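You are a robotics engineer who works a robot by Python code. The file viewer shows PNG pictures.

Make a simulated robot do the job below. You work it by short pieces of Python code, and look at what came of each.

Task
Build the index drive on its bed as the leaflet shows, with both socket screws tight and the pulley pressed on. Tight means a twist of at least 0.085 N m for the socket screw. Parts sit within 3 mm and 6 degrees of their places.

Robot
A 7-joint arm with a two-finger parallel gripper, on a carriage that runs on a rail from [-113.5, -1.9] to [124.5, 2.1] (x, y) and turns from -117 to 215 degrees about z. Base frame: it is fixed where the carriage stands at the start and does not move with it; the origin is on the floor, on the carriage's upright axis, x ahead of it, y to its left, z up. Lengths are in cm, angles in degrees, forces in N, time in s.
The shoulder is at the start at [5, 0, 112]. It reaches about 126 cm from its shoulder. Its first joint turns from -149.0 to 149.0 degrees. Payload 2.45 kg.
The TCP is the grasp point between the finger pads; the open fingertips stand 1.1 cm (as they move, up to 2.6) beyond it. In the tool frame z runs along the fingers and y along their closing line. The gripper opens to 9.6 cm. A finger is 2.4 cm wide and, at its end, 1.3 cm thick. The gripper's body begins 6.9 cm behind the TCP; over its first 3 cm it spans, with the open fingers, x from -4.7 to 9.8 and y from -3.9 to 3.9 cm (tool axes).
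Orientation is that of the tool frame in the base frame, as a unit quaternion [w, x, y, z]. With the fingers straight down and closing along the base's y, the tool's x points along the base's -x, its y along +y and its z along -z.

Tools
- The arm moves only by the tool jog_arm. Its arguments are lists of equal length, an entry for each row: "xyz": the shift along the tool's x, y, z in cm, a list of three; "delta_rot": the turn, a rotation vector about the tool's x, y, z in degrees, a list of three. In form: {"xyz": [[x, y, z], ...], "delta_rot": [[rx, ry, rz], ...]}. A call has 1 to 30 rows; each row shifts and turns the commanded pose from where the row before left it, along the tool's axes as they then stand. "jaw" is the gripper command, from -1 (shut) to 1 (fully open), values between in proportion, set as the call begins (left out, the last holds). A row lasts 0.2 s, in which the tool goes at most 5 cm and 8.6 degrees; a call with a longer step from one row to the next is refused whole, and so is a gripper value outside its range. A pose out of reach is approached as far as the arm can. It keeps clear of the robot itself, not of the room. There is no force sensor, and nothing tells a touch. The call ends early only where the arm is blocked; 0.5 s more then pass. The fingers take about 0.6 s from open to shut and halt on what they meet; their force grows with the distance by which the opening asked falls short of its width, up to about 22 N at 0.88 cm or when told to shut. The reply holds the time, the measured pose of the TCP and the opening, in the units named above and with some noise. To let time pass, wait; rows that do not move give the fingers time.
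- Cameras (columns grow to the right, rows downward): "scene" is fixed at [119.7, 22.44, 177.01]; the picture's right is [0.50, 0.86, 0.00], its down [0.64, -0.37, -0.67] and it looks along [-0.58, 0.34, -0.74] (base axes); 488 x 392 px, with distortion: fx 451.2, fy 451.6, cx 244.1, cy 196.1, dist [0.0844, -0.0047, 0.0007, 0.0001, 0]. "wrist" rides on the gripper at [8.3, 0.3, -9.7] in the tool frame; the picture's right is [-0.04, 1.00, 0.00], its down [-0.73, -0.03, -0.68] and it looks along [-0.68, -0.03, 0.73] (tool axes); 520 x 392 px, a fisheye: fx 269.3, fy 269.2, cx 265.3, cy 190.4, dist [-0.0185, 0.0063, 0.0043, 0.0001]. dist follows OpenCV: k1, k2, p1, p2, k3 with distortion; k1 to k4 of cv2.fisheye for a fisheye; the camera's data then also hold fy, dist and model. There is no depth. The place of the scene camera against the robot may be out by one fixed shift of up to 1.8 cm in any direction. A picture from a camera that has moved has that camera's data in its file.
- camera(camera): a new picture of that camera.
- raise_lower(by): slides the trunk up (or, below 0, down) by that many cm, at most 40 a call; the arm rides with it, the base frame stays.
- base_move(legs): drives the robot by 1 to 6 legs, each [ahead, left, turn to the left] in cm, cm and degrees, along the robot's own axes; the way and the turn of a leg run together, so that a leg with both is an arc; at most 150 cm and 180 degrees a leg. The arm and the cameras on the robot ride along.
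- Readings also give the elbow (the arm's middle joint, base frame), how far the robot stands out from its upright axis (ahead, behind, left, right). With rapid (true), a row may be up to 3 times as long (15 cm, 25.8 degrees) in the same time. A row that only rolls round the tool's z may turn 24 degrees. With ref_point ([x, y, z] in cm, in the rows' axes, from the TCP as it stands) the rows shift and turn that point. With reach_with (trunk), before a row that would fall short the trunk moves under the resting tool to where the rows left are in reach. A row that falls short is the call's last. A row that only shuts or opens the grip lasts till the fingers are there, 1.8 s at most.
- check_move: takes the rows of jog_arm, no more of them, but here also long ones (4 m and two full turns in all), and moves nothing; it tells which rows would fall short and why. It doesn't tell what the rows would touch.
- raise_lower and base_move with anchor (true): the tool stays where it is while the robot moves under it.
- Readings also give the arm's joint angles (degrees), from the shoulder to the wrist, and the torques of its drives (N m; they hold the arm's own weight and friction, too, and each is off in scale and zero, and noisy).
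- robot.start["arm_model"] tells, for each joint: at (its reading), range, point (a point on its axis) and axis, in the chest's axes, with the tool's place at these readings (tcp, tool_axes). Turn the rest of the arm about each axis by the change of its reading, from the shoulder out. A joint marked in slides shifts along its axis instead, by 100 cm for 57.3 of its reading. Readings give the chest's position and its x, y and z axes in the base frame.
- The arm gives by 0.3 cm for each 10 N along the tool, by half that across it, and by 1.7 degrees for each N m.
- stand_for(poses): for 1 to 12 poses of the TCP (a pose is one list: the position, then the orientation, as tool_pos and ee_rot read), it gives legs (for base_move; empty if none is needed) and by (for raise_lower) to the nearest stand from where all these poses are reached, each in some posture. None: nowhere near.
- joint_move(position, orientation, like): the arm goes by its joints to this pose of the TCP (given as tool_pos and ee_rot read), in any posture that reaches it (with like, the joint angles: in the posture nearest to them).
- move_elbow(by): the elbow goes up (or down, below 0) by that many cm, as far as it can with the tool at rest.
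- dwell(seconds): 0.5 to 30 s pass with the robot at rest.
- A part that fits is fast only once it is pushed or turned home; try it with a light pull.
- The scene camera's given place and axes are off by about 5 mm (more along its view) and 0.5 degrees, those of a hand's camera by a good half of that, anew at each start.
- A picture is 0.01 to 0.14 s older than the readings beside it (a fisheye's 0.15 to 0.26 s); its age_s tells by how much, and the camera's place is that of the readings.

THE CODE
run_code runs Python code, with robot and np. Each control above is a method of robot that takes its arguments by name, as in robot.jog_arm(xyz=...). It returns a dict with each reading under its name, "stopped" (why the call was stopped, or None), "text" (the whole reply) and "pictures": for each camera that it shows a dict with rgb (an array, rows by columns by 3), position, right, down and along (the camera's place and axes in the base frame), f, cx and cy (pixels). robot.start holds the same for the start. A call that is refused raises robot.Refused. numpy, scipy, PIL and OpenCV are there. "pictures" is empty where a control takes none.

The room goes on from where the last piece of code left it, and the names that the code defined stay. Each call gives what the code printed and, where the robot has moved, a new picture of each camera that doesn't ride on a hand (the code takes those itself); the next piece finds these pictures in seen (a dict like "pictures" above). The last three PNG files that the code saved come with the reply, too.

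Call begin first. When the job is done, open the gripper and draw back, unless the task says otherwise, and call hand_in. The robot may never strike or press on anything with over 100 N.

Request:
begin()

```text
The code runs in /workdir/runs/start0.
time: 0.0
tool_pos: [55.45, 32.83, 119.16]
ee_rot: [0.004, 0.0, 1.0, 0.003]
grip_width: 9.6
joint angles: [-33.0, 115.6, 5.9, 5.9, 0.0, -115.2, 33.0]
joint torques: [-0.5, 20.81, 16.99, 11.75, 0.21, -0.15, -0.21]
elbow: [48.21, 28.0, 136.31]
trunk travel left (down, up): [-62.5, 8.5]
robot x, y, heading: [0.14, 0.15, 0.0]
stands out: [145.7, 134.7, 39.8, 21.9]
chest position: [0.14, -0.14, 111.91]
chest axes: [[1.0, 0.0, 0.0], [0.0, 1.0, 0.0], [0.0, 0.0, 1.0]]
at 0 s; pictures: scene
```

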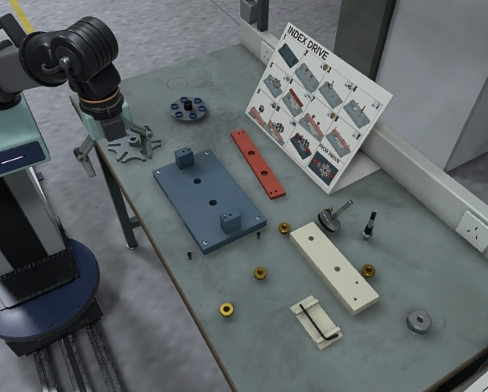

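```python
import cv2, json, time
from PIL import Image
print(robot.start.keys())
for k,v in robot.start.items():
    if k not in('pictures','text'): print(k, v)
p=robot.start['pictures']
for k in p: print(k,{a:(b if a!='rgb' else b.shape) for a,b in p[k].items()})
r=robot.camera(camera='wrist')
print(r['text'])
w=r['pictures']['wrist']
print({a:(b if a!='rgb' else b.shape) for a,b in w.items()})
Image.fromarray(w['rgb']).resize((1040,784),Image.LANCZOS).save('w.png')
Image.fromarray(p['scene']['rgb']).resize((488*3,392*3),Image.LANCZOS).save('s.png')
```

```text
dict_keys(['stopped', 'text', 'time', 'tool_pos', 'ee_rot', 'grip_width', 'joint angles', 'joint torques', 'elbow', 'trunk travel left (down, up)', 'robot x, y, heading', 'stands out', 'chest position', 'chest axes', 'pictures', 'arm_model'])
stopped None
time 0.0
tool_pos [55.45, 32.83, 119.16]
ee_rot [0.004, 0.0, 1.0, 0.003]
grip_width 9.6
joint angles [-33.0, 115.6, 5.9, 5.9, 0.0, -115.2, 33.0]
joint torques [-0.5, 20.81, 16.99, 11.75, 0.21, -0.15, -0.21]
elbow [48.21, 28.0, 136.31]
trunk travel left (down, up) [-62.5, 8.5]
robot x, y, heading [0.14, 0.15, 0.0]
stands out [145.7, 134.7, 39.8, 21.9]
chest position [0.14, -0.14, 111.91]
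chest axes [[1.0, 0.0, 0.0], [0.0, 1.0, 0.0], [0.0, 0.0, 1.0]]
arm_model {'at': [-33.03, 115.63, 5.91, 5.91, 0.0, -115.16, 33.04], 'range': [[-147.0, 147.0], [38.0, 138.0], [0.0, 17.0], [0.0, 17.0], [-164.0, 164.0], [-115.0, 115.0], [-172.0, 172.0]], 'point': [[5.0, 0.0, -13.0], [5.0, 0.0, 0.0], [38.49, 21.78, 19.17], [47.8, 27.83, 24.49], [47.8, 27.83, 24.49], [55.36, 32.74, 28.82], [55.4, 32.77, 22.32]], 'axis': [[0.0, 0.0, -1.0], [0.5451, -0.8383, 0.0], [0.7559, 0.4915, 0.4326], [0.7559, 0.4915, 0.4326], [0.7559, 0.4915, 0.4326], [0.5451, -0.8384, 0.0], [0.0069, 0.0044, -1.0]], 'slides': [False, False, True, True, False, False, False], 'tcp': [55.5, 32.84, 7.16], 'tool_axes': [[-1.0, 0.0001, -0.0068], [0.0001, 1.0, 0.0044], [0.0069, 0.0044, -1.0]]}
scene {'position': array([119.7 ,  22.44, 177.01]), 'right': array([0.5023, 0.8647, 0.    ]), 'down': array([ 0.6432, -0.3736, -0.6684]), 'along': array([-0.5779,  0.3357, -0.7438]), 'f': 451.2, 'cx': 244.1, 'cy': 196.1, 'fy': 451.6, 'dist': array([ 0.0844, -0.0047,  0.0007,  0.0001,  0.    ]), 'model': 'radial', 'age_s': 0.084, 'rgb': (392, 488, 3)}
wrist {'position': array([ 47.18,  33.01, 128.91]), 'right': array([0.0395, 0.9992, 0.0051]), 'down': array([ 0.7291, -0.0324,  0.6836]), 'along': array([ 0.6832, -0.0233, -0.7298]), 'f': 269.3, 'cx': 265.3, 'cy': 190.4, 'fy': 269.2, 'dist': array([-0.0185,  0.0063,  0.0043,  0.0001]), 'model': 'fisheye', 'age_s': 0.229, 'rgb': (392, 520, 3)}
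taken
{'position': array([ 47.18,  33.01, 128.91]), 'right': array([0.0395, 0.9992, 0.0051]), 'down': array([ 0.7291, -0.0324,  0.6836]), 'along': array([ 0.6832, -0.0233, -0.7298]), 'f': 269.3, 'cx': 265.3, 'cy': 190.4, 'fy': 269.2, 'dist': array([-0.0185,  0.0063,  0.0043,  0.0001]), 'model': 'fisheye', 'age_s': 0.229, 'rgb': (392, 520, 3)}
at 0 s; pictures: w.png, s.png
```

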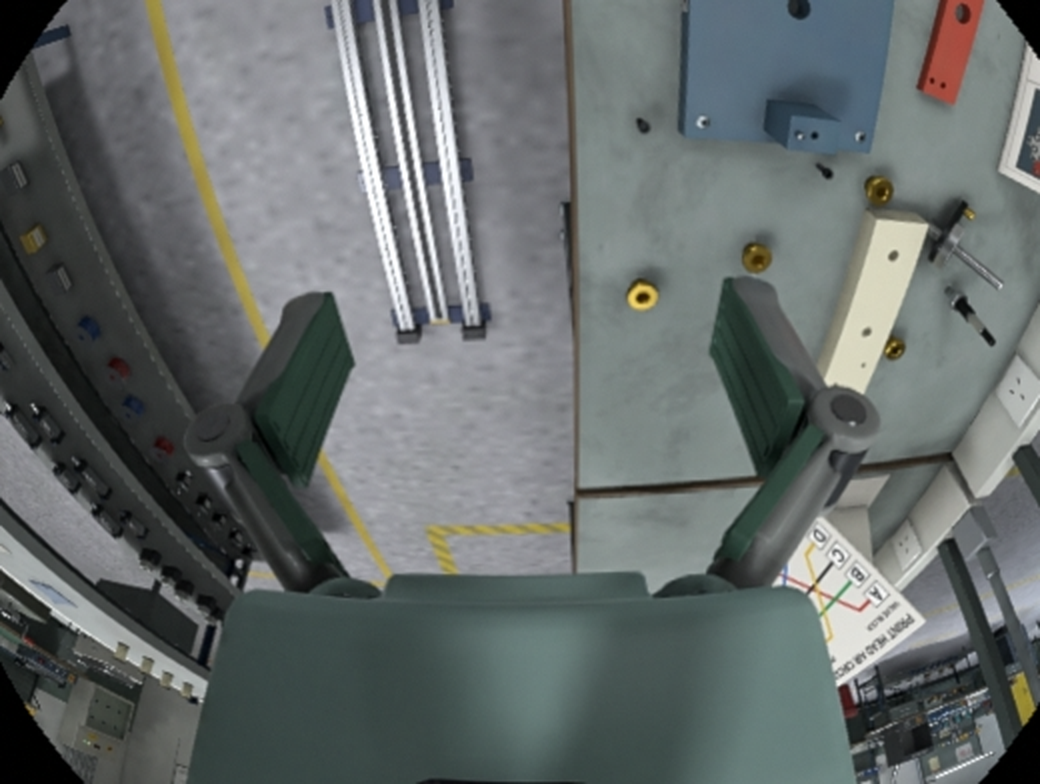

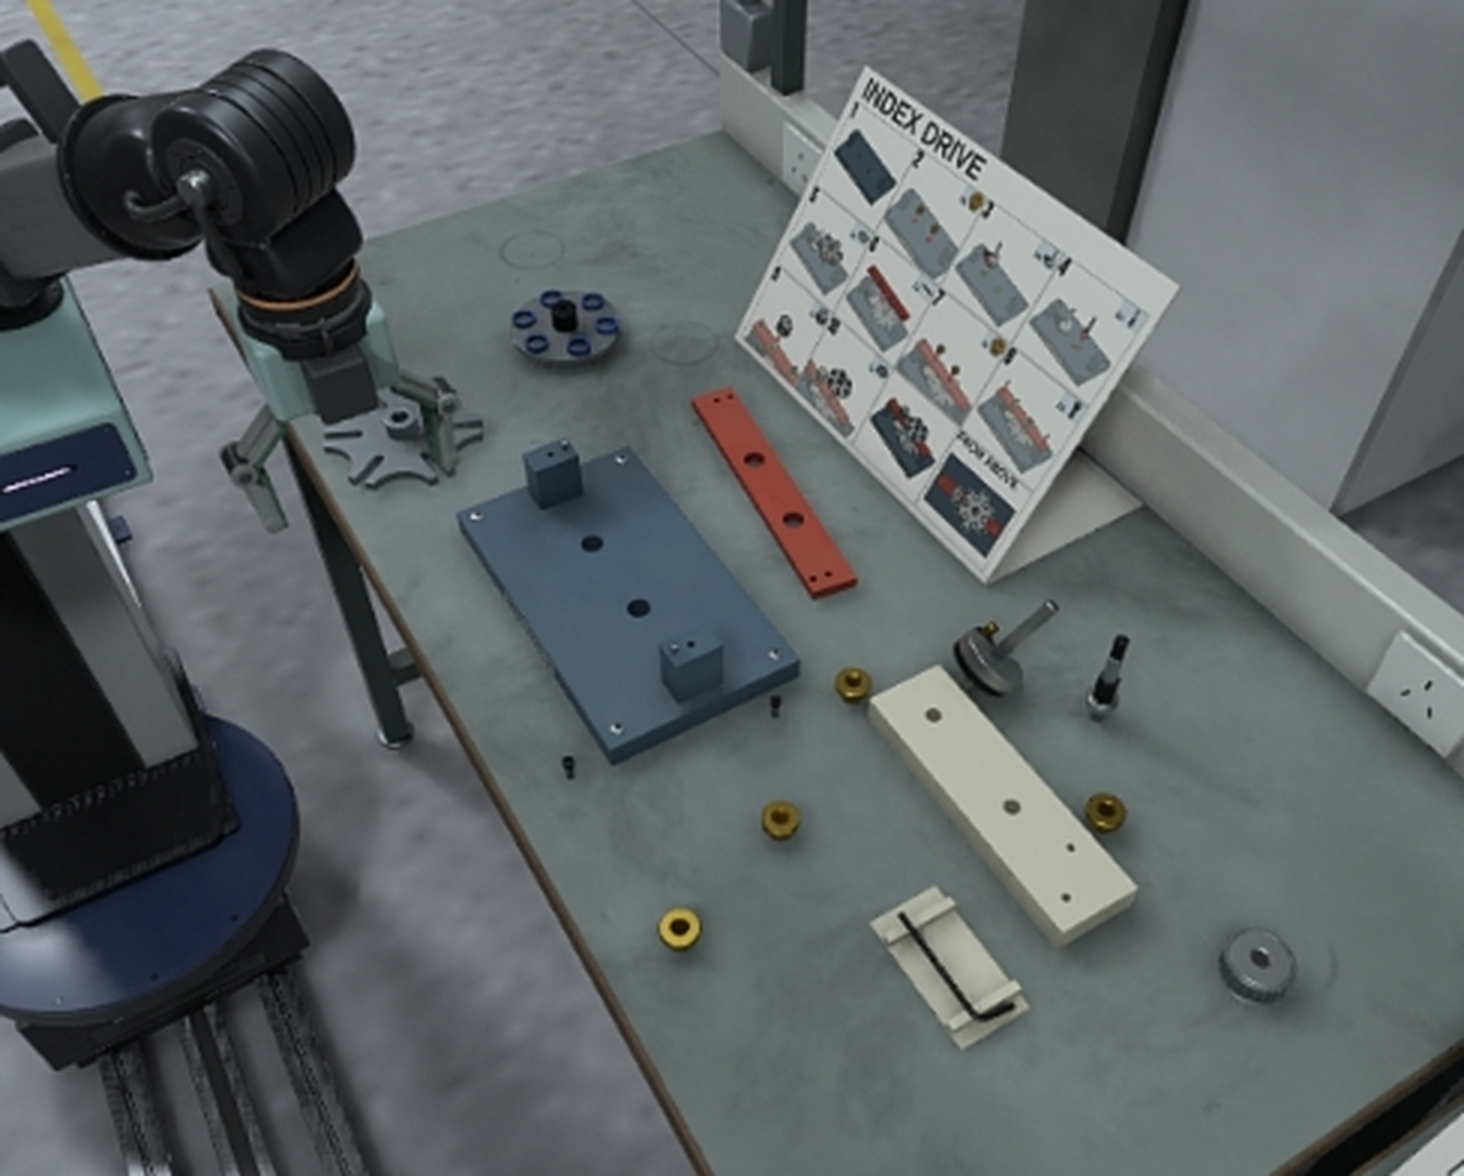

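```python
from scipy.spatial.transform import Rotation as Rot
np.set_printoptions(precision=3,suppress=True,linewidth=160)
def q2R(q): return Rot.from_quat([q[1],q[2],q[3],q[0]]).as_matrix()
def R2q(R):
    q=Rot.from_matrix(R).as_quat(); return [float(q[3]),float(q[0]),float(q[1]),float(q[2])]
def camR(c): 
    M=np.array([c['right'],c['down'],c['along']],float).T
    u,s,vt=np.linalg.svd(M); return u@vt
def Kof(c): return np.array([[c['f'],0,c['cx']],[0,c.get('fy',c['f']),c['cy']],[0,0,1.]])
def rays(c,uv):
    uv=np.array(uv,float).reshape(-1,2)
    if c['model']=='fisheye':
        x=(uv[:,0]-c['cx'])/c['f']; y=(uv[:,1]-c['cy'])/c['fy']
        td=np.hypot(x,y); t=td.copy(); k=c['dist']
        for i in range(10):
            t=td/(1+k[0]*t**2+k[1]*t**4+k[2]*t**6+k[3]*t**8)
        s=np.sin(t)/np.maximum(td,1e-9)
        d=np.stack([x*s,y*s,np.cos(t)],1)
    else:
        n=cv2.undistortPoints(uv.reshape(-1,1,2),Kof(c),np.array(c['dist'])).reshape(-1,2)
        d=np.c_[n,np.ones(len(n))]; d/=np.linalg.norm(d,axis=1)[:,None]
    return d@camR(c).T
def proj(c,P):
    P=np.array(P,float); sh=P.shape[:-1]; P=P.reshape(-1,3)
    d=(P-c['position'])@camR(c)
    if c['model']=='fisheye':
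        r=np.hypot(d[:,0],d[:,1]); t=np.arctan2(r,d[:,2]); k=c['dist']
        td=t*(1+k[0]*t**2+k[1]*t**4+k[2]*t**6+k[3]*t**8)
        s=td/np.maximum(r,1e-9)
        uv=np.stack([c['cx']+c['f']*d[:,0]*s,c['cy']+c['fy']*d[:,1]*s],1)
    else:
        k1,k2,p1,p2,k3=c['dist']; x=d[:,0]/d[:,2]; y=d[:,1]/d[:,2]; r2=x*x+y*y
        f=1+k1*r2+k2*r2**2+k3*r2**3
        uv=np.stack([c['cx']+c['f']*(x*f+2*p1*x*y+p2*(r2+2*x*x)),c['cy']+c['fy']*(y*f+p1*(r2+2*y*y)+2*p2*x*y)],1)
    return uv.reshape(sh+(2,))
def onz(c,uv,z):
    d=rays(c,uv); t=(z-c['position'][2])/d[:,2]; return (c['position']+d*t[:,None]).squeeze()
def tri(obs):
    A=np.zeros((3,3));b=np.zeros(3)
    for c,uv in obs:
        d=rays(c,uv)[0]; M=np.eye(3)-np.outer(d,d); A+=M; b+=M@c['position']
    P=np.linalg.solve(A,b)
    return P,[float(np.round(np.linalg.norm(proj(c,P)-np.array(uv)),2)) for c,uv in obs]
S0=p['scene']; W0=w
def up(uv,k): return (np.array(uv,float)+0.5)/k-0.5
for n,a,b in [('bush1',(679,928),(642,295)),('bush2',(780,818),(757,257)),('bush3',(852,683),(879,189)),('bedcorner screw',(617,728),(703,122)),('bs2',(775,654),(860,136)),('hole',(638,608),(798,8)),('rack',(933,715),(893,256)),('rack2',(1011,806),(866,332)),('redhole',(793,520),(962,13))]:
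    print(n,tri([(S0,up(a,3)),(W0,up(b,2))]))
```

```text
bush1 (array([76.104, 42.969, 86.416]), [0.98, 1.08])
bush2 (array([71.807, 54.254, 86.197]), [1.12, 1.31])
bush3 (array([63.454, 66.559, 85.96 ]), [1.21, 1.48])
bedcorner screw (array([58.457, 46.79 , 87.328]), [1.26, 1.88])
bs2 (array([58.123, 62.135, 86.946]), [1.12, 1.52])
hole (array([47.779, 54.203, 87.15 ]), [1.54, 2.52])
rack (array([70.247, 69.967, 87.147]), [0.95, 1.05])
rack2 (array([80.342, 70.068, 87.165]), [0.85, 0.81])
redhole (array([43.944, 72.836, 85.317]), [1.26, 1.78])
at 0 s; pictures: none, as the robot has not moved
```

```python
for n,a in [('leafBL',(735,338)),('leafBR',(987,580)),('foot',(1141,506)),('geneva',(402,440)),('dial',(565,330)),('pulley',(1257,975)),('key',(950,968)),('driver',(988,668)),('shaft',(1100,705)),('bush4',(1105,815)),('screw1',(569,772)),('screw2',(776,712)),('redA',(712,400)),('redB',(836,588)),('edge1',(210,290)),('edge2',(700,1170)),('back',(722,132))]:
    print(n,onz(S0,up(a,3),84.8))
# top corners: assume same x as the bottom
for a,x in [((866,66),onz(S0,up((735,338),3),84.8)[0]),((1179,287),onz(S0,up((987,580),3),84.8)[0])]:
    d=rays(S0,up(a,3))[0]; t=(x-S0['position'][0])/d[0]; print(S0['position']+t*d)
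import inspect
print([m for m in dir(robot) if not m.startswith('_')])
```

```text
leafBL [16.166 82.797 84.8  ]
leafBR [58.766 84.793 84.8  ]
foot [ 58.431 103.365  84.8  ]
geneva [13.723 45.301 84.8  ]
dial [ 5.593 67.299 84.8  ]
pulley [99.123 77.907 84.8  ]
key [87.925 59.111 84.8  ]
driver [67.082 78.562 84.8  ]
shaft [74.973 84.265 84.8  ]
bush4 [83.53  77.434 84.8  ]
screw1 [58.617 42.442 84.8  ]
screw2 [61.928 60.178 84.8  ]
redA [23.944 75.488 84.8  ]
redB [52.642 72.275 84.8  ]
edge1 [-20.399  35.984  84.8  ]
edge2 [91.051 36.562 84.8  ]
back [-21.643 102.846  84.8  ]
[ 16.166  97.544 111.694]
[ 58.766  99.013 111.689]
['Refused', 'start']
at 0 s; pictures: none, as the robot has not moved
```

```python
class St: pass
st=St(); st.last=robot.start
st.p=np.array(robot.start['tool_pos'],float); st.R=q2R(robot.start['ee_rot']); st.jaw=1.0
def Rz(a): return Rot.from_euler('z',a,degrees=True).as_matrix()
def Rx(a): return Rot.from_euler('x',a,degrees=True).as_matrix()
def Ry(a): return Rot.from_euler('y',a,degrees=True).as_matrix()
RD=np.diag([-1.,1,-1])
def down(yaw,pitch=0):
    # yaw: direction that the camera looks to (deg from +x); pitch>0 tilts the fingers towards that direction
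    return Rz(yaw)@Ry(-pitch)@RD
def rows_to(p0,R0,p1,R1,step=4.0,rstep=7.5):
    dp=np.array(p1,float)-p0; rv=Rot.from_matrix(R0.T@R1).as_rotvec(degrees=True)
    n=int(max(1,np.ceil(np.linalg.norm(dp)/step-1e-6),np.ceil(np.linalg.norm(rv)/rstep-1e-6)))
    X=[];D=[];R=R0.copy();dR=Rot.from_rotvec(rv/n,degrees=True).as_matrix()
    for i in range(n):
        X.append((R.T@dp/n).tolist());D.append((rv/n).tolist());R=R@dR
    return X,D
def rd(r):
    st.last=r; return r
def meas(r=None):
    r=r or st.last
    return np.array(r['tool_pos'],float),q2R(r['ee_rot'])
def show(r=None):
    r=r or st.last; p,R=meas(r)
    print('t',r['time'],'pos',p,'err',p-st.p,'rerr',Rot.from_matrix(R@st.R.T).as_rotvec(degrees=True).round(2),'grip',r['grip_width'],'J',r['joint angles'],'STOP:' if r['stopped'] else '',r['stopped'] or '')
def go(p1=None,R1=None,step=4.0,rstep=7.5,jaw=None,v=True,**kw):
    p1=st.p.copy() if p1 is None else np.array(p1,float); R1=st.R.copy() if R1 is None else R1
    X,D=rows_to(st.p,st.R,p1,R1,step,rstep)
    if jaw is not None: kw['jaw']=float(jaw); st.jaw=jaw
    for i in range(0,len(X),30):
        r=rd(robot.jog_arm(xyz=X[i:i+30],delta_rot=D[i:i+30],**kw))
        if r['stopped']:
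            print('STOPPED',r['text']); st.p,st.R=meas(r); return r
    st.p=p1; st.R=R1
    if v: show(r)
    return r
def chk(p1,R1):
    X,D=rows_to(st.p,st.R,np.array(p1,float),R1,20,30)
    r=robot.check_move(xyz=X,delta_rot=D); print(r['text']); return r
r=chk([40,62,119],down(90,20))
print(r.keys())
```

```text
every row is in reach
dict_keys(['stopped', 'text', 'every row is in reach', 'pictures'])
at 0 s; pictures: scene
```

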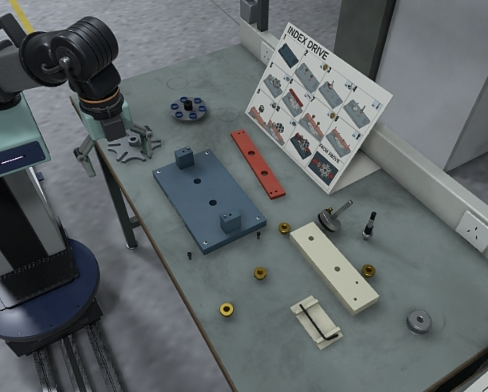

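```python
PICS={}
def snap(name=None,n=1,cam='wrist'):
    ims=[];cs=[]
    for i in range(n):
        c=robot.camera(camera=cam)['pictures'][cam]; ims.append(c['rgb'].astype(np.float32)); cs.append(c)
    c=dict(cs[-1]); c['rgb']=np.clip(np.mean(ims,0)+0.5,0,255).astype(np.uint8); c['img']=np.mean(ims,0)
    for k in ('position','right','down','along'): c[k]=np.mean([x[k] for x in cs],0)
    c['spread']=np.std([x['position'] for x in cs],0)
    c['cmd']=(st.p.copy(),st.R.copy())
    if name: PICS[name]=c
    return c
def save(im,fn,k=2,rot=False):
    if isinstance(im,dict): im=im['rgb']
    if rot: im=im[::-1,::-1]
    Image.fromarray(np.ascontiguousarray(im)).resize((int(im.shape[1]*k),int(im.shape[0]*k)),Image.LANCZOS).save(fn)
go([38,70,119],down(90,30))
c=snap('leaf0',3); print(c['position'],c['spread'])
save(c,'w.png',2.5,True)
```

```text
t 3.2 pos [ 37.93  70.06 118.91] err [-0.07  0.06 -0.09] rerr [ 0.1   0.1  -0.06] grip 9.6 J [-60.8, 110.8, 7.6, 7.6, 14.2, -84.1, -27.1]  
[ 37.58  57.82 123.18] [0. 0. 0.]
at 3 s; pictures: scene, w.png
```

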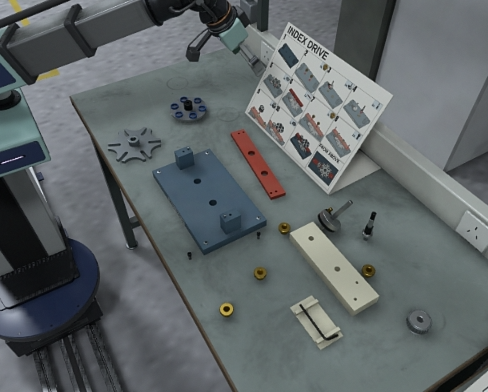

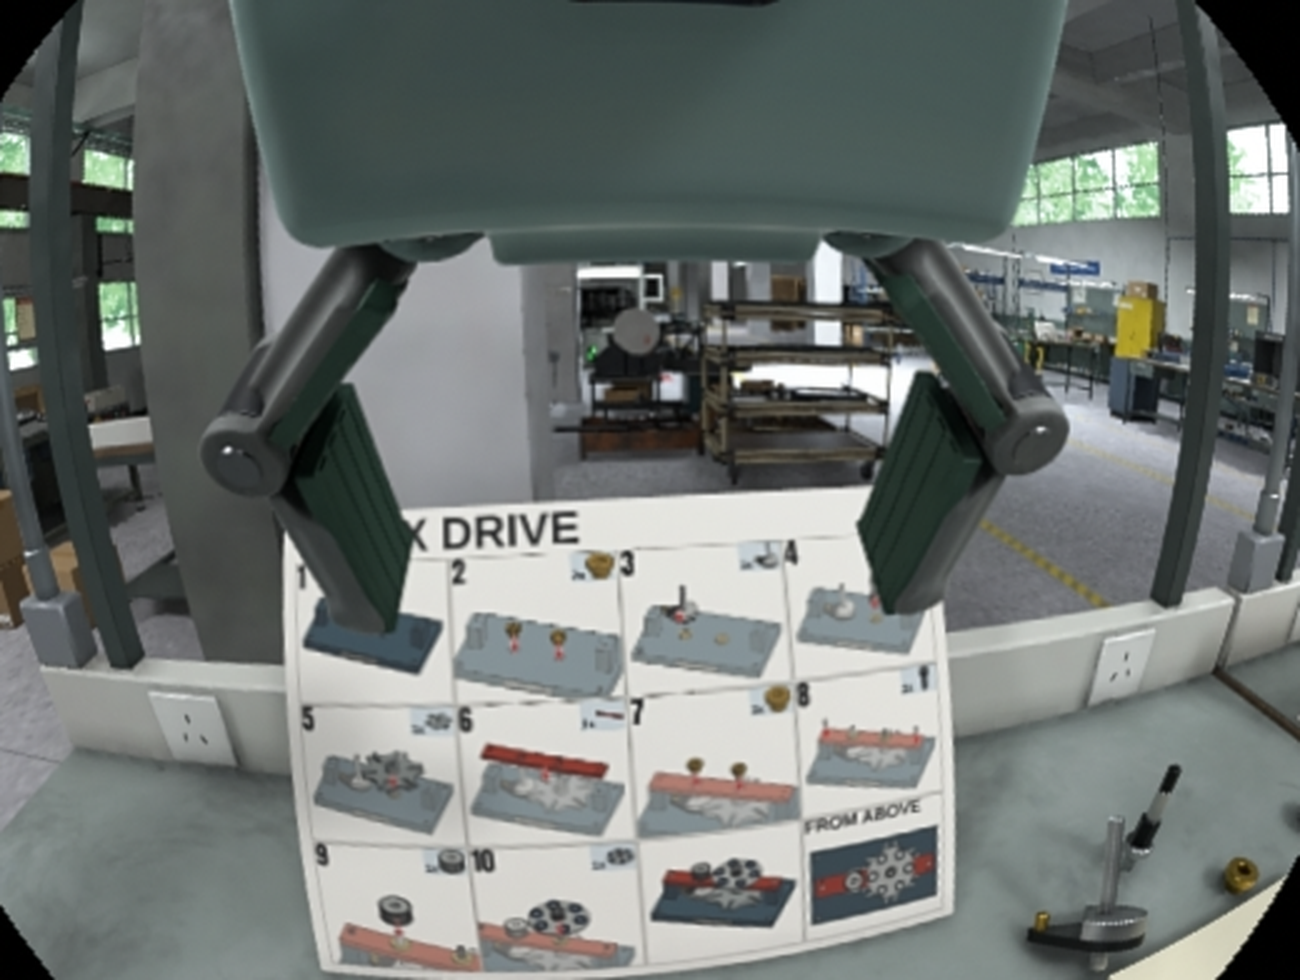

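```python
def upr(uv,k): # pixel in rotated & scaled wrist picture -> raw
    u=up(uv,k); return np.array([519,391])-u
c=PICS['leaf0']
BL,e=tri([(S0,up((735,338),3)),(c,upr((323,972),2.5))]);print(BL,e)
BR,e=tri([(S0,up((987,580),3)),(c,upr((954,913),2.5))]);print(BR,e)
T4,e=tri([(S0,up((1064,266),3)),(c,upr((792,553),2.5))]);print(T4,e)
T2,e=tri([(S0,up((919,158),3)),(c,upr((459,572),2.5))]);print(T2,e)
ex=(BR-BL)/np.linalg.norm(BR-BL); v=(T4+T2)/2-BL; ey=v-ex*(v@ex); ey/=np.linalg.norm(ey); en=np.cross(ex,ey); print(ex,ey,en,np.linalg.norm(BR-BL))
CAM=np.array([8.3,0.3,-9.7])
def rect(c,O,ex,ey,xr,yr,res):
    xs=np.arange(xr[0],xr[1],1/res); ys=np.arange(yr[1],yr[0],-1/res)
    P=O+xs[None,:,None]*ex+ys[:,None,None]*ey
    uv=proj(c,P).astype(np.float32)
    return cv2.remap(c['rgb'],uv[...,0],uv[...,1],cv2.INTER_CUBIC)
save(rect(c,BL,ex,ey,(-1,44),(-1,32),25),'a.png',1)
```

```text
[17.818 81.024 85.922] [2.73, 4.92]
[59.549 83.528 85.679] [2.07, 2.99]
[ 48.517  96.502 107.972] [1.81, 2.78]
[ 27.404  96.462 107.421] [1.73, 2.94]
[ 0.998  0.06  -0.006] [-0.028  0.544  0.839] [ 0.053 -0.837  0.545] 41.80678876024976
at 3 s; pictures: a.png
```

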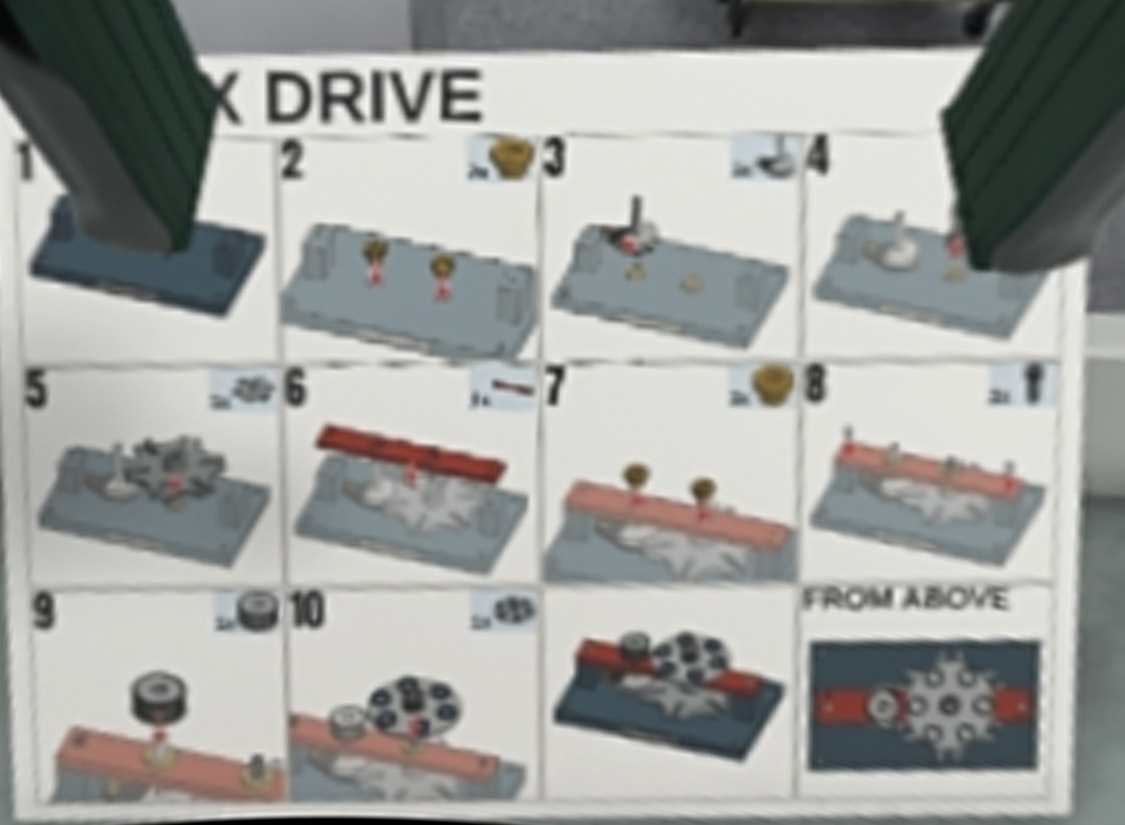

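```python
LX=[5.3,15.5,25.8,36.0]; LY=[22,13.2,4.4]
RL=down(93.5,14)
def panel(i,j,d=19.0):
    C=BL+LX[i]*ex+(LY[j]+1.0)*ey+d*en
    go(C-RL@CAM,RL,v=False)
    robot.dwell(seconds=0.5)
    c=snap('pan%d%d'%(i,j),3)
    return rect(c,BL,ex,ey,(LX[i]-6,LX[i]+6),(LY[j]-5.5,LY[j]+5.5),55)
def grid(ims,nc):
    h=min(i.shape[0] for i in ims); w=min(i.shape[1] for i in ims)
    ims=[i[:h,:w] for i in ims]
    while len(ims)%nc: ims.append(np.zeros_like(ims[0]))
    return np.vstack([np.hstack(ims[k:k+nc]) for k in range(0,len(ims),nc)])
A=[panel(i,0) for i in range(4)]; save(grid(A,2),'a.png',1)
B=[panel(i,1) for i in (3,2,1,0)][::-1]; save(grid(B,2),'b.png',1)
show()
```

```text
t 17.1 pos [ 23.44  83.66 100.62] err [ 0.047  0.095 -0.126] rerr [-0.27 -0.04  0.09] grip 9.6 J [-76.5, 96.9, 10.1, 10.1, 3.9, -83.6, -16.9]
at 18 s; pictures: scene, a.png, b.png
```

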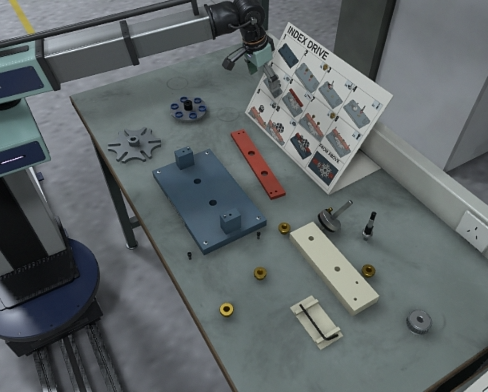

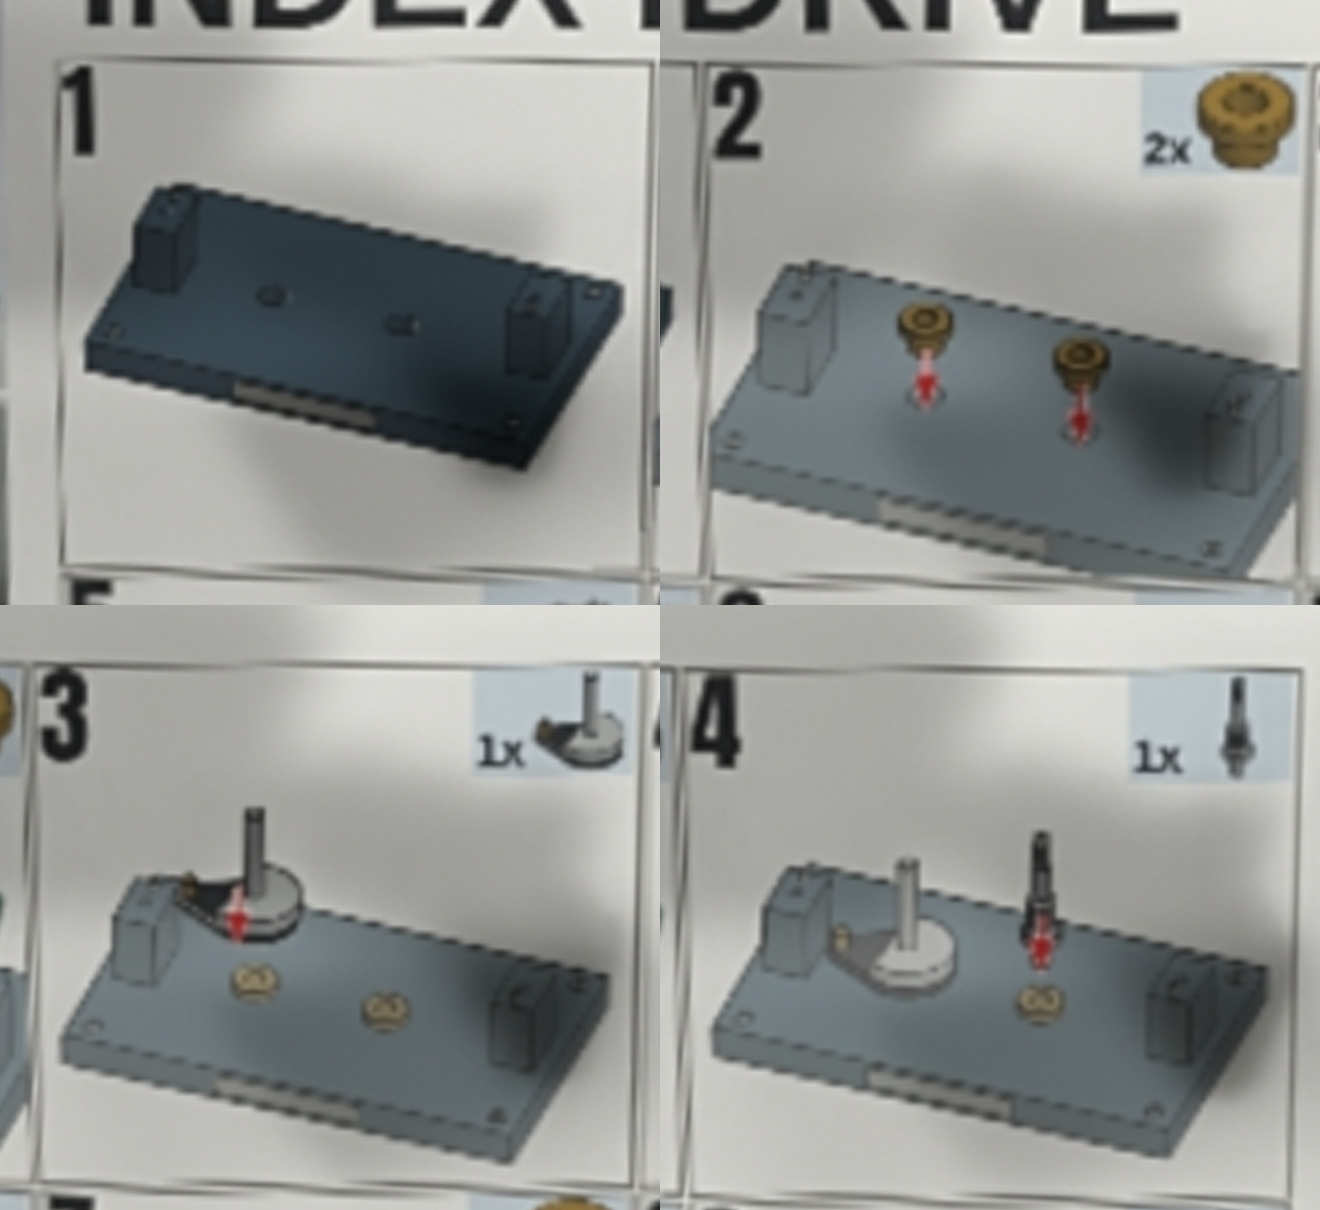

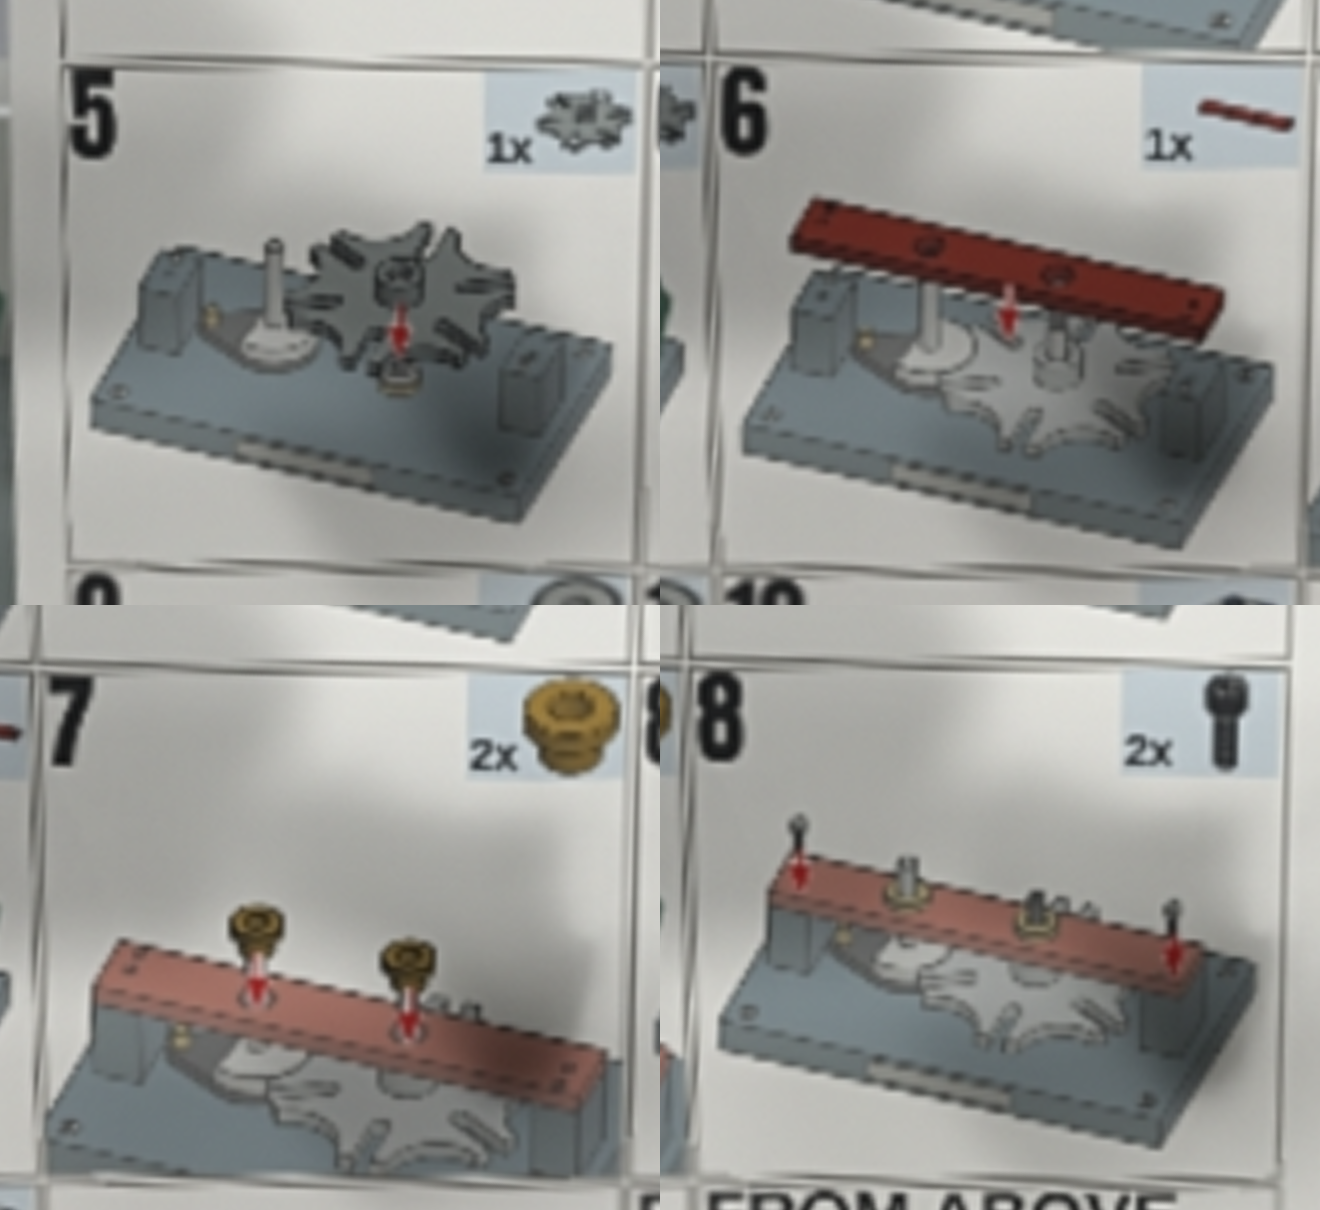

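```python
C_=[panel(i,2) for i in range(4)]; save(grid(C_,2),'a.png',1)
show()
go([42,62,112],down(90,0))
save(snap('ov0',3),'b.png',2.5,True)
```

```text
t 23.8 pos [54.2  80.48 93.04] err [-0.082 -0.136 -0.148] rerr [-0.28  0.12  0.11] grip 9.6 J [-56.7, 91.3, 12.7, 12.7, 8.4, -80.3, -37.3]  
t 26.5 pos [ 42.17  62.09 111.83] err [ 0.17  0.09 -0.17] rerr [ 0.    0.   -0.16] grip 9.6 J [-59.1, 106.6, 8.4, 8.4, -0.1, -106.6, -30.8]
at 27 s; pictures: scene, a.png, b.png
```

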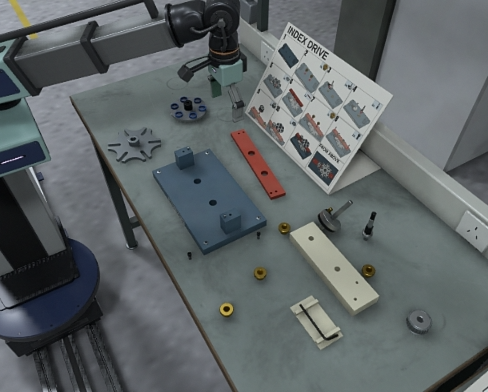

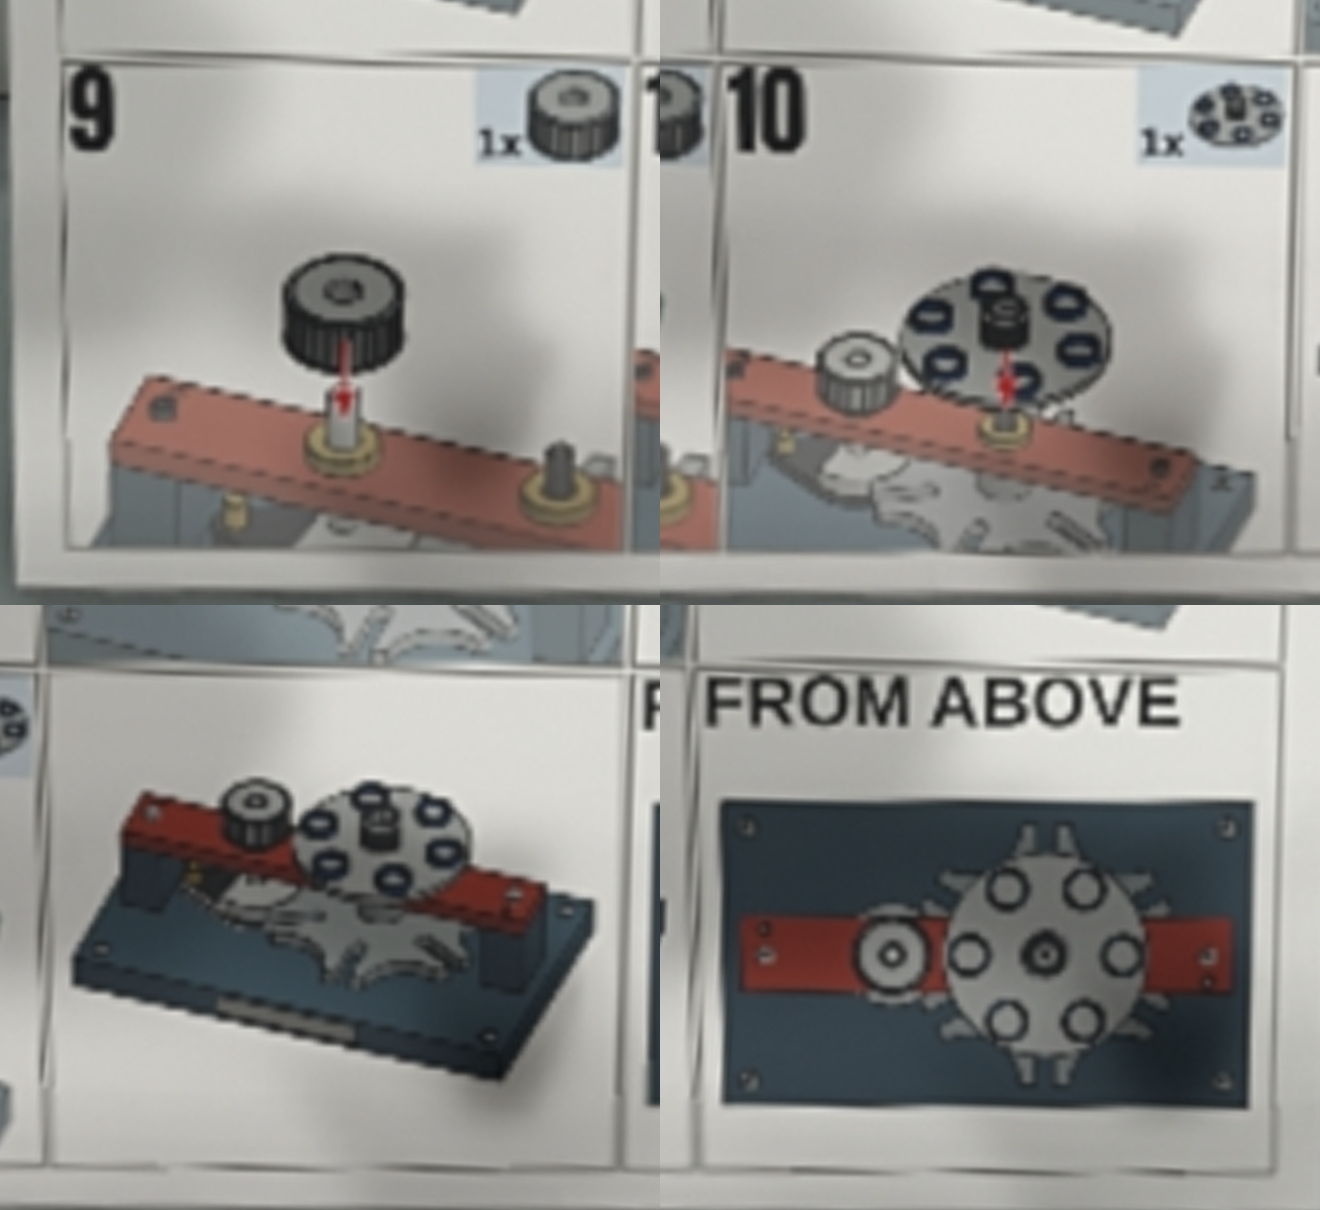

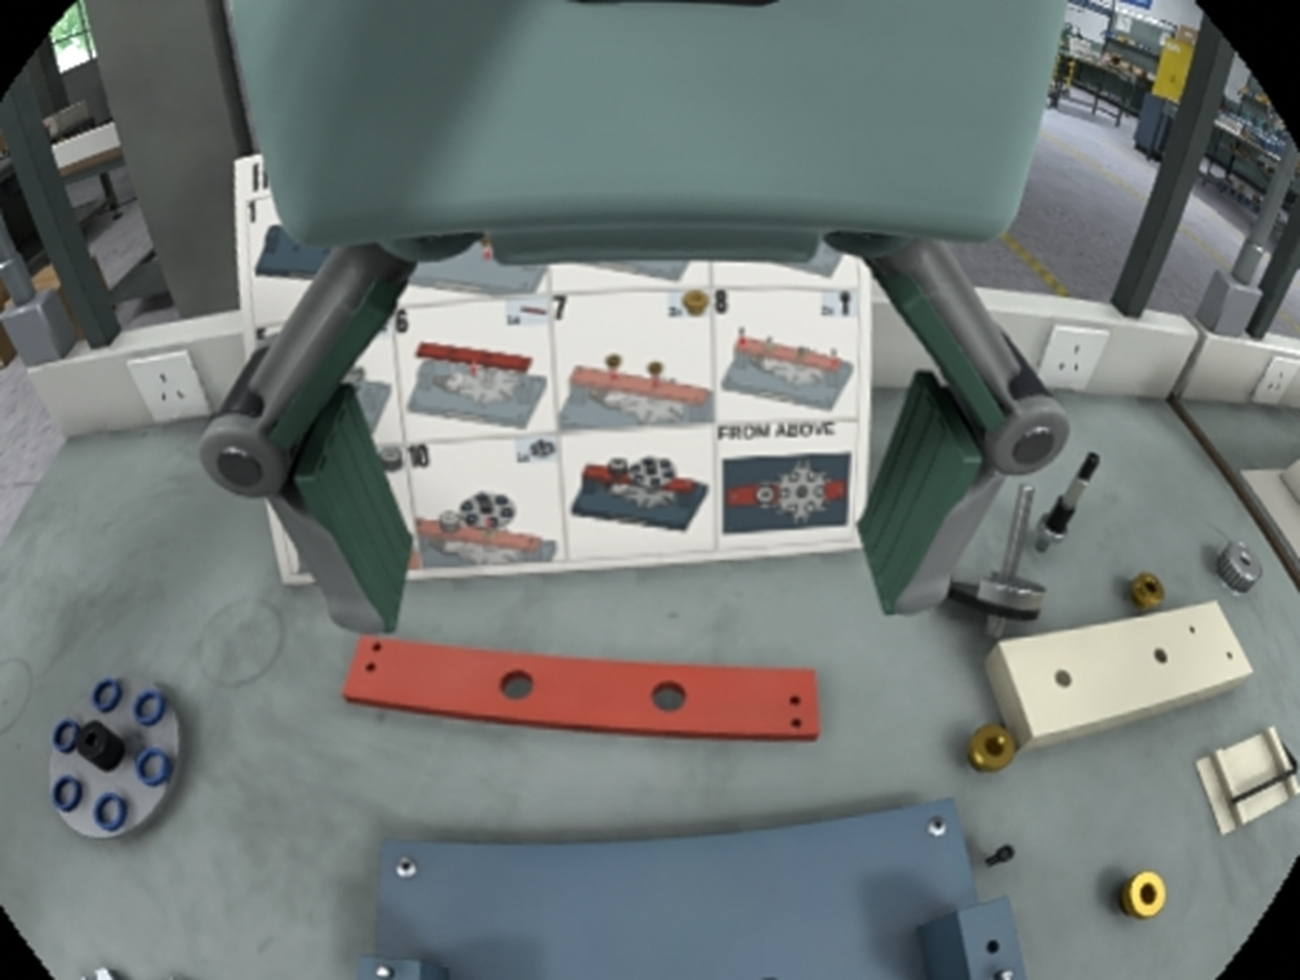

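```python
L=[];Cs=[]
for i in range(8):
    r=robot.dwell(seconds=0.5); L.append(r['tool_pos']+list(Rot.from_matrix(q2R(r['ee_rot'])@st.R.T).as_rotvec(degrees=True)))
    c=robot.camera(camera='wrist')['pictures']['wrist']; Cs.append(c)
    print(r['tool_pos'],r['ee_rot'],r['joint angles'],r['joint torques'],r['chest position'],c['position'],c['along'])
print(np.mean(L,0),np.std(L,0))
I=np.array([c['rgb'] for c in Cs],float); print(I.std(0).mean(), I.mean((1,2,3)))
print(r['text'])
```

```text
[42.09, 62.04, 111.94] [-0.002, -0.707, 0.708, -0.001] [-59.1, 106.6, 8.5, 8.5, 0.0, -106.8, -30.8] [-0.57, 24.58, 11.47, 6.93, 0.13, -0.18, -0.2] [0.14, -0.14, 111.91] [ 41.81  53.82 121.67] [ 0.029  0.676 -0.737]
[42.09, 62.04, 111.93] [-0.002, -0.707, 0.708, -0.001] [-59.1, 106.6, 8.5, 8.5, 0.0, -106.8, -30.8] [-1.01, 24.19, 11.43, 6.97, 0.19, -0.26, -0.33] [0.14, -0.14, 111.91] [ 41.81  53.82 121.66] [ 0.029  0.676 -0.737]
[42.09, 62.04, 111.93] [-0.002, -0.707, 0.708, -0.001] [-59.1, 106.6, 8.5, 8.5, 0.0, -106.8, -30.8] [-0.74, 24.01, 11.12, 6.73, 0.08, -0.2, -0.21] [0.14, -0.14, 111.91] [ 41.81  53.82 121.66] [ 0.029  0.676 -0.736]
[42.09, 62.04, 111.93] [-0.002, -0.707, 0.708, -0.001] [-59.1, 106.6, 8.5, 8.5, 0.0, -106.8, -30.8] [-0.62, 24.56, 11.2, 6.47, 0.05, -0.17, -0.21] [0.14, -0.14, 111.91] [ 41.81  53.82 121.66] [ 0.029  0.676 -0.736]
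[42.09, 62.04, 111.93] [-0.002, -0.707, 0.708, -0.001] [-59.1, 106.6, 8.5, 8.5, 0.0, -106.8, -30.8] [-1.09, 23.67, 11.03, 6.74, 0.03, -0.24, -0.19] [0.14, -0.14, 111.91] [ 41.81  53.82 121.66] [ 0.029  0.676 -0.736]
[42.09, 62.04, 111.93] [-0.002, -0.707, 0.708, -0.001] [-59.1, 106.6, 8.5, 8.5, 0.0, -106.8, -30.8] [-0.7, 24.67, 11.27, 6.54, 0.13, -0.24, -0.23] [0.14, -0.14, 111.91] [ 41.81  53.82 121.66] [ 0.029  0.676 -0.736]
[42.09, 62.04, 111.93] [-0.002, -0.707, 0.708, -0.001] [-59.1, 106.6, 8.5, 8.5, 0.0, -106.8, -30.8] [-0.18, 24.29, 10.39, 7.27, 0.13, -0.24, -0.27] [0.14, -0.14, 111.91] [ 41.81  53.82 121.66] [ 0.029  0.676 -0.736]
[42.09, 62.04, 111.93] [-0.002, -0.707, 0.708, -0.001] [-59.1, 106.6, 8.5, 8.5, 0.0, -106.8, -30.8] [-0.34, 24.04, 11.22, 6.95, 0.15, -0.11, -0.12] [0.14, -0.14, 111.91] [ 41.81  53.82 121.66] [ 0.029  0.676 -0.736]
[ 42.09   62.04  111.931  -0.243   0.081  -0.081] [0.    0.    0.003 0.    0.    0.   ]
2.4555855036099397 [120.015 116.437 113.922 117.802 121.882 118.72  116.573 116.557]
time: 30.6
tool_pos: [42.09, 62.04, 111.93]
ee_rot: [-0.002, -0.707, 0.708, -0.001]
grip_width: 9.6
joint angles: [-59.1, 106.6, 8.5, 8.5, 0.0, -106.8, -30.8]
joint torques: [-0.34, 24.04, 11.22, 6.95, 0.15, -0.11, -0.12]
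elbow: [37.44, 54.02, 130.5]
trunk travel left (down, up): [-62.5, 8.5]
robot x, y, heading: [0.14, 0.15, 0.0]
stands out: [145.7, 134.7, 67.2, 21.9]
chest position: [0.14, -0.14, 111.91]
chest axes: [[1.0, 0.0, 0.0], [0.0, 1.0, 0.0], [0.0, 0.0, 1.0]]
at 31 s; pictures: scene
```

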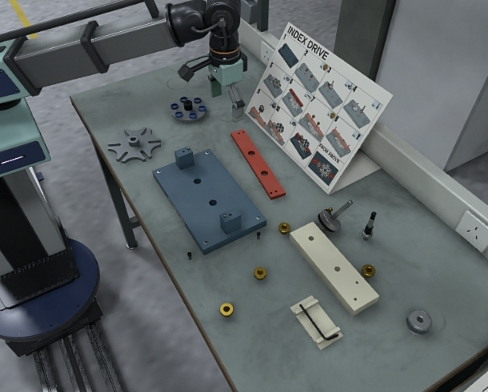

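```python
def settle(t=0.8): return rd(robot.dwell(seconds=t))
def snap(name=None,n=3,t=0.8):
    if t: settle(t)
    ims=[];cs=[]
    for i in range(n):
        c=robot.camera(camera='wrist')['pictures']['wrist']; ims.append(c['rgb'].astype(np.float32)); cs.append(c)
    m=np.mean([i.mean() for i in ims]); ims=[i*m/i.mean() for i in ims]
    c=dict(cs[-1]); c['img']=np.mean(ims,0); c['rgb']=np.clip(c['img']+0.5,0,255).astype(np.uint8)
    c['cmd']=(st.p.copy(),st.R.copy()); c['meas']=meas(); c['J']=st.last['joint angles']; c['grip']=st.last['grip_width']; c['base']=st.last['robot x, y, heading']
    c['rep']={k:np.array(c[k]) for k in ('position','right','down','along')}
    if name: PICS[name]=c
    return c
def lookat(P,yaw,pitch,d,off=8):
    # put P on the ray that is 'off' deg from the optical axis (away from the gripper body), at distance d
    R=down(yaw,pitch); a=np.radians(43-off); dirn=np.array([-np.sin(a),-0.02,np.cos(a)])
    return np.array(P)-R@(CAM+d*dirn),R
BC=[43.5,54.2,87]
ims=[]
for i,(yaw,pit,d) in enumerate([(90,-5,30),(135,-10,30),(180,-15,30),(45,0,30)]):
    pp,R=lookat(BC,yaw,pit,d,18); print(pp); go(pp,R); ims.append(snap('bed%d'%i)['rgb'][::-1,::-1])
save(grid(ims,2),'a.png',1.5)
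```

```text
[ 43.2    51.362 104.804]
t 31.9 pos [ 43.38  51.29 104.72] err [ 0.18  -0.072 -0.084] rerr [-0.19  0.32 -0.01] grip 9.6 J [-54.2, 102.3, 6.1, 6.1, -2.9, -106.7, -36.5]  
[ 44.189  53.086 104.984]
t 34.6 pos [ 44.3   52.99 104.86] err [ 0.111 -0.096 -0.124] rerr [-0.34 -0.05 -0.12] grip 9.6 J [-56.7, 102.1, 6.4, 6.4, -10.2, -104.2, -80.5]  
[ 43.203  53.9   105.027]
t 37.3 pos [ 43.28  53.9  105.04] err [ 0.077 -0.     0.013] rerr [-0.08  0.07 -0.24] grip 9.6 J [-58.8, 102.5, 5.3, 5.3, -12.8, -94.7, -123.0]  
[ 40.192  51.316 104.489]
t 42.6 pos [ 40.11  51.26 104.46] err [-0.082 -0.056 -0.029] rerr [-0.3   0.12 -0.23] grip 9.6 J [-55.5, 102.8, 5.1, 5.1, -0.1, -103.1, 10.7]
at 43 s; pictures: scene, a.png
```

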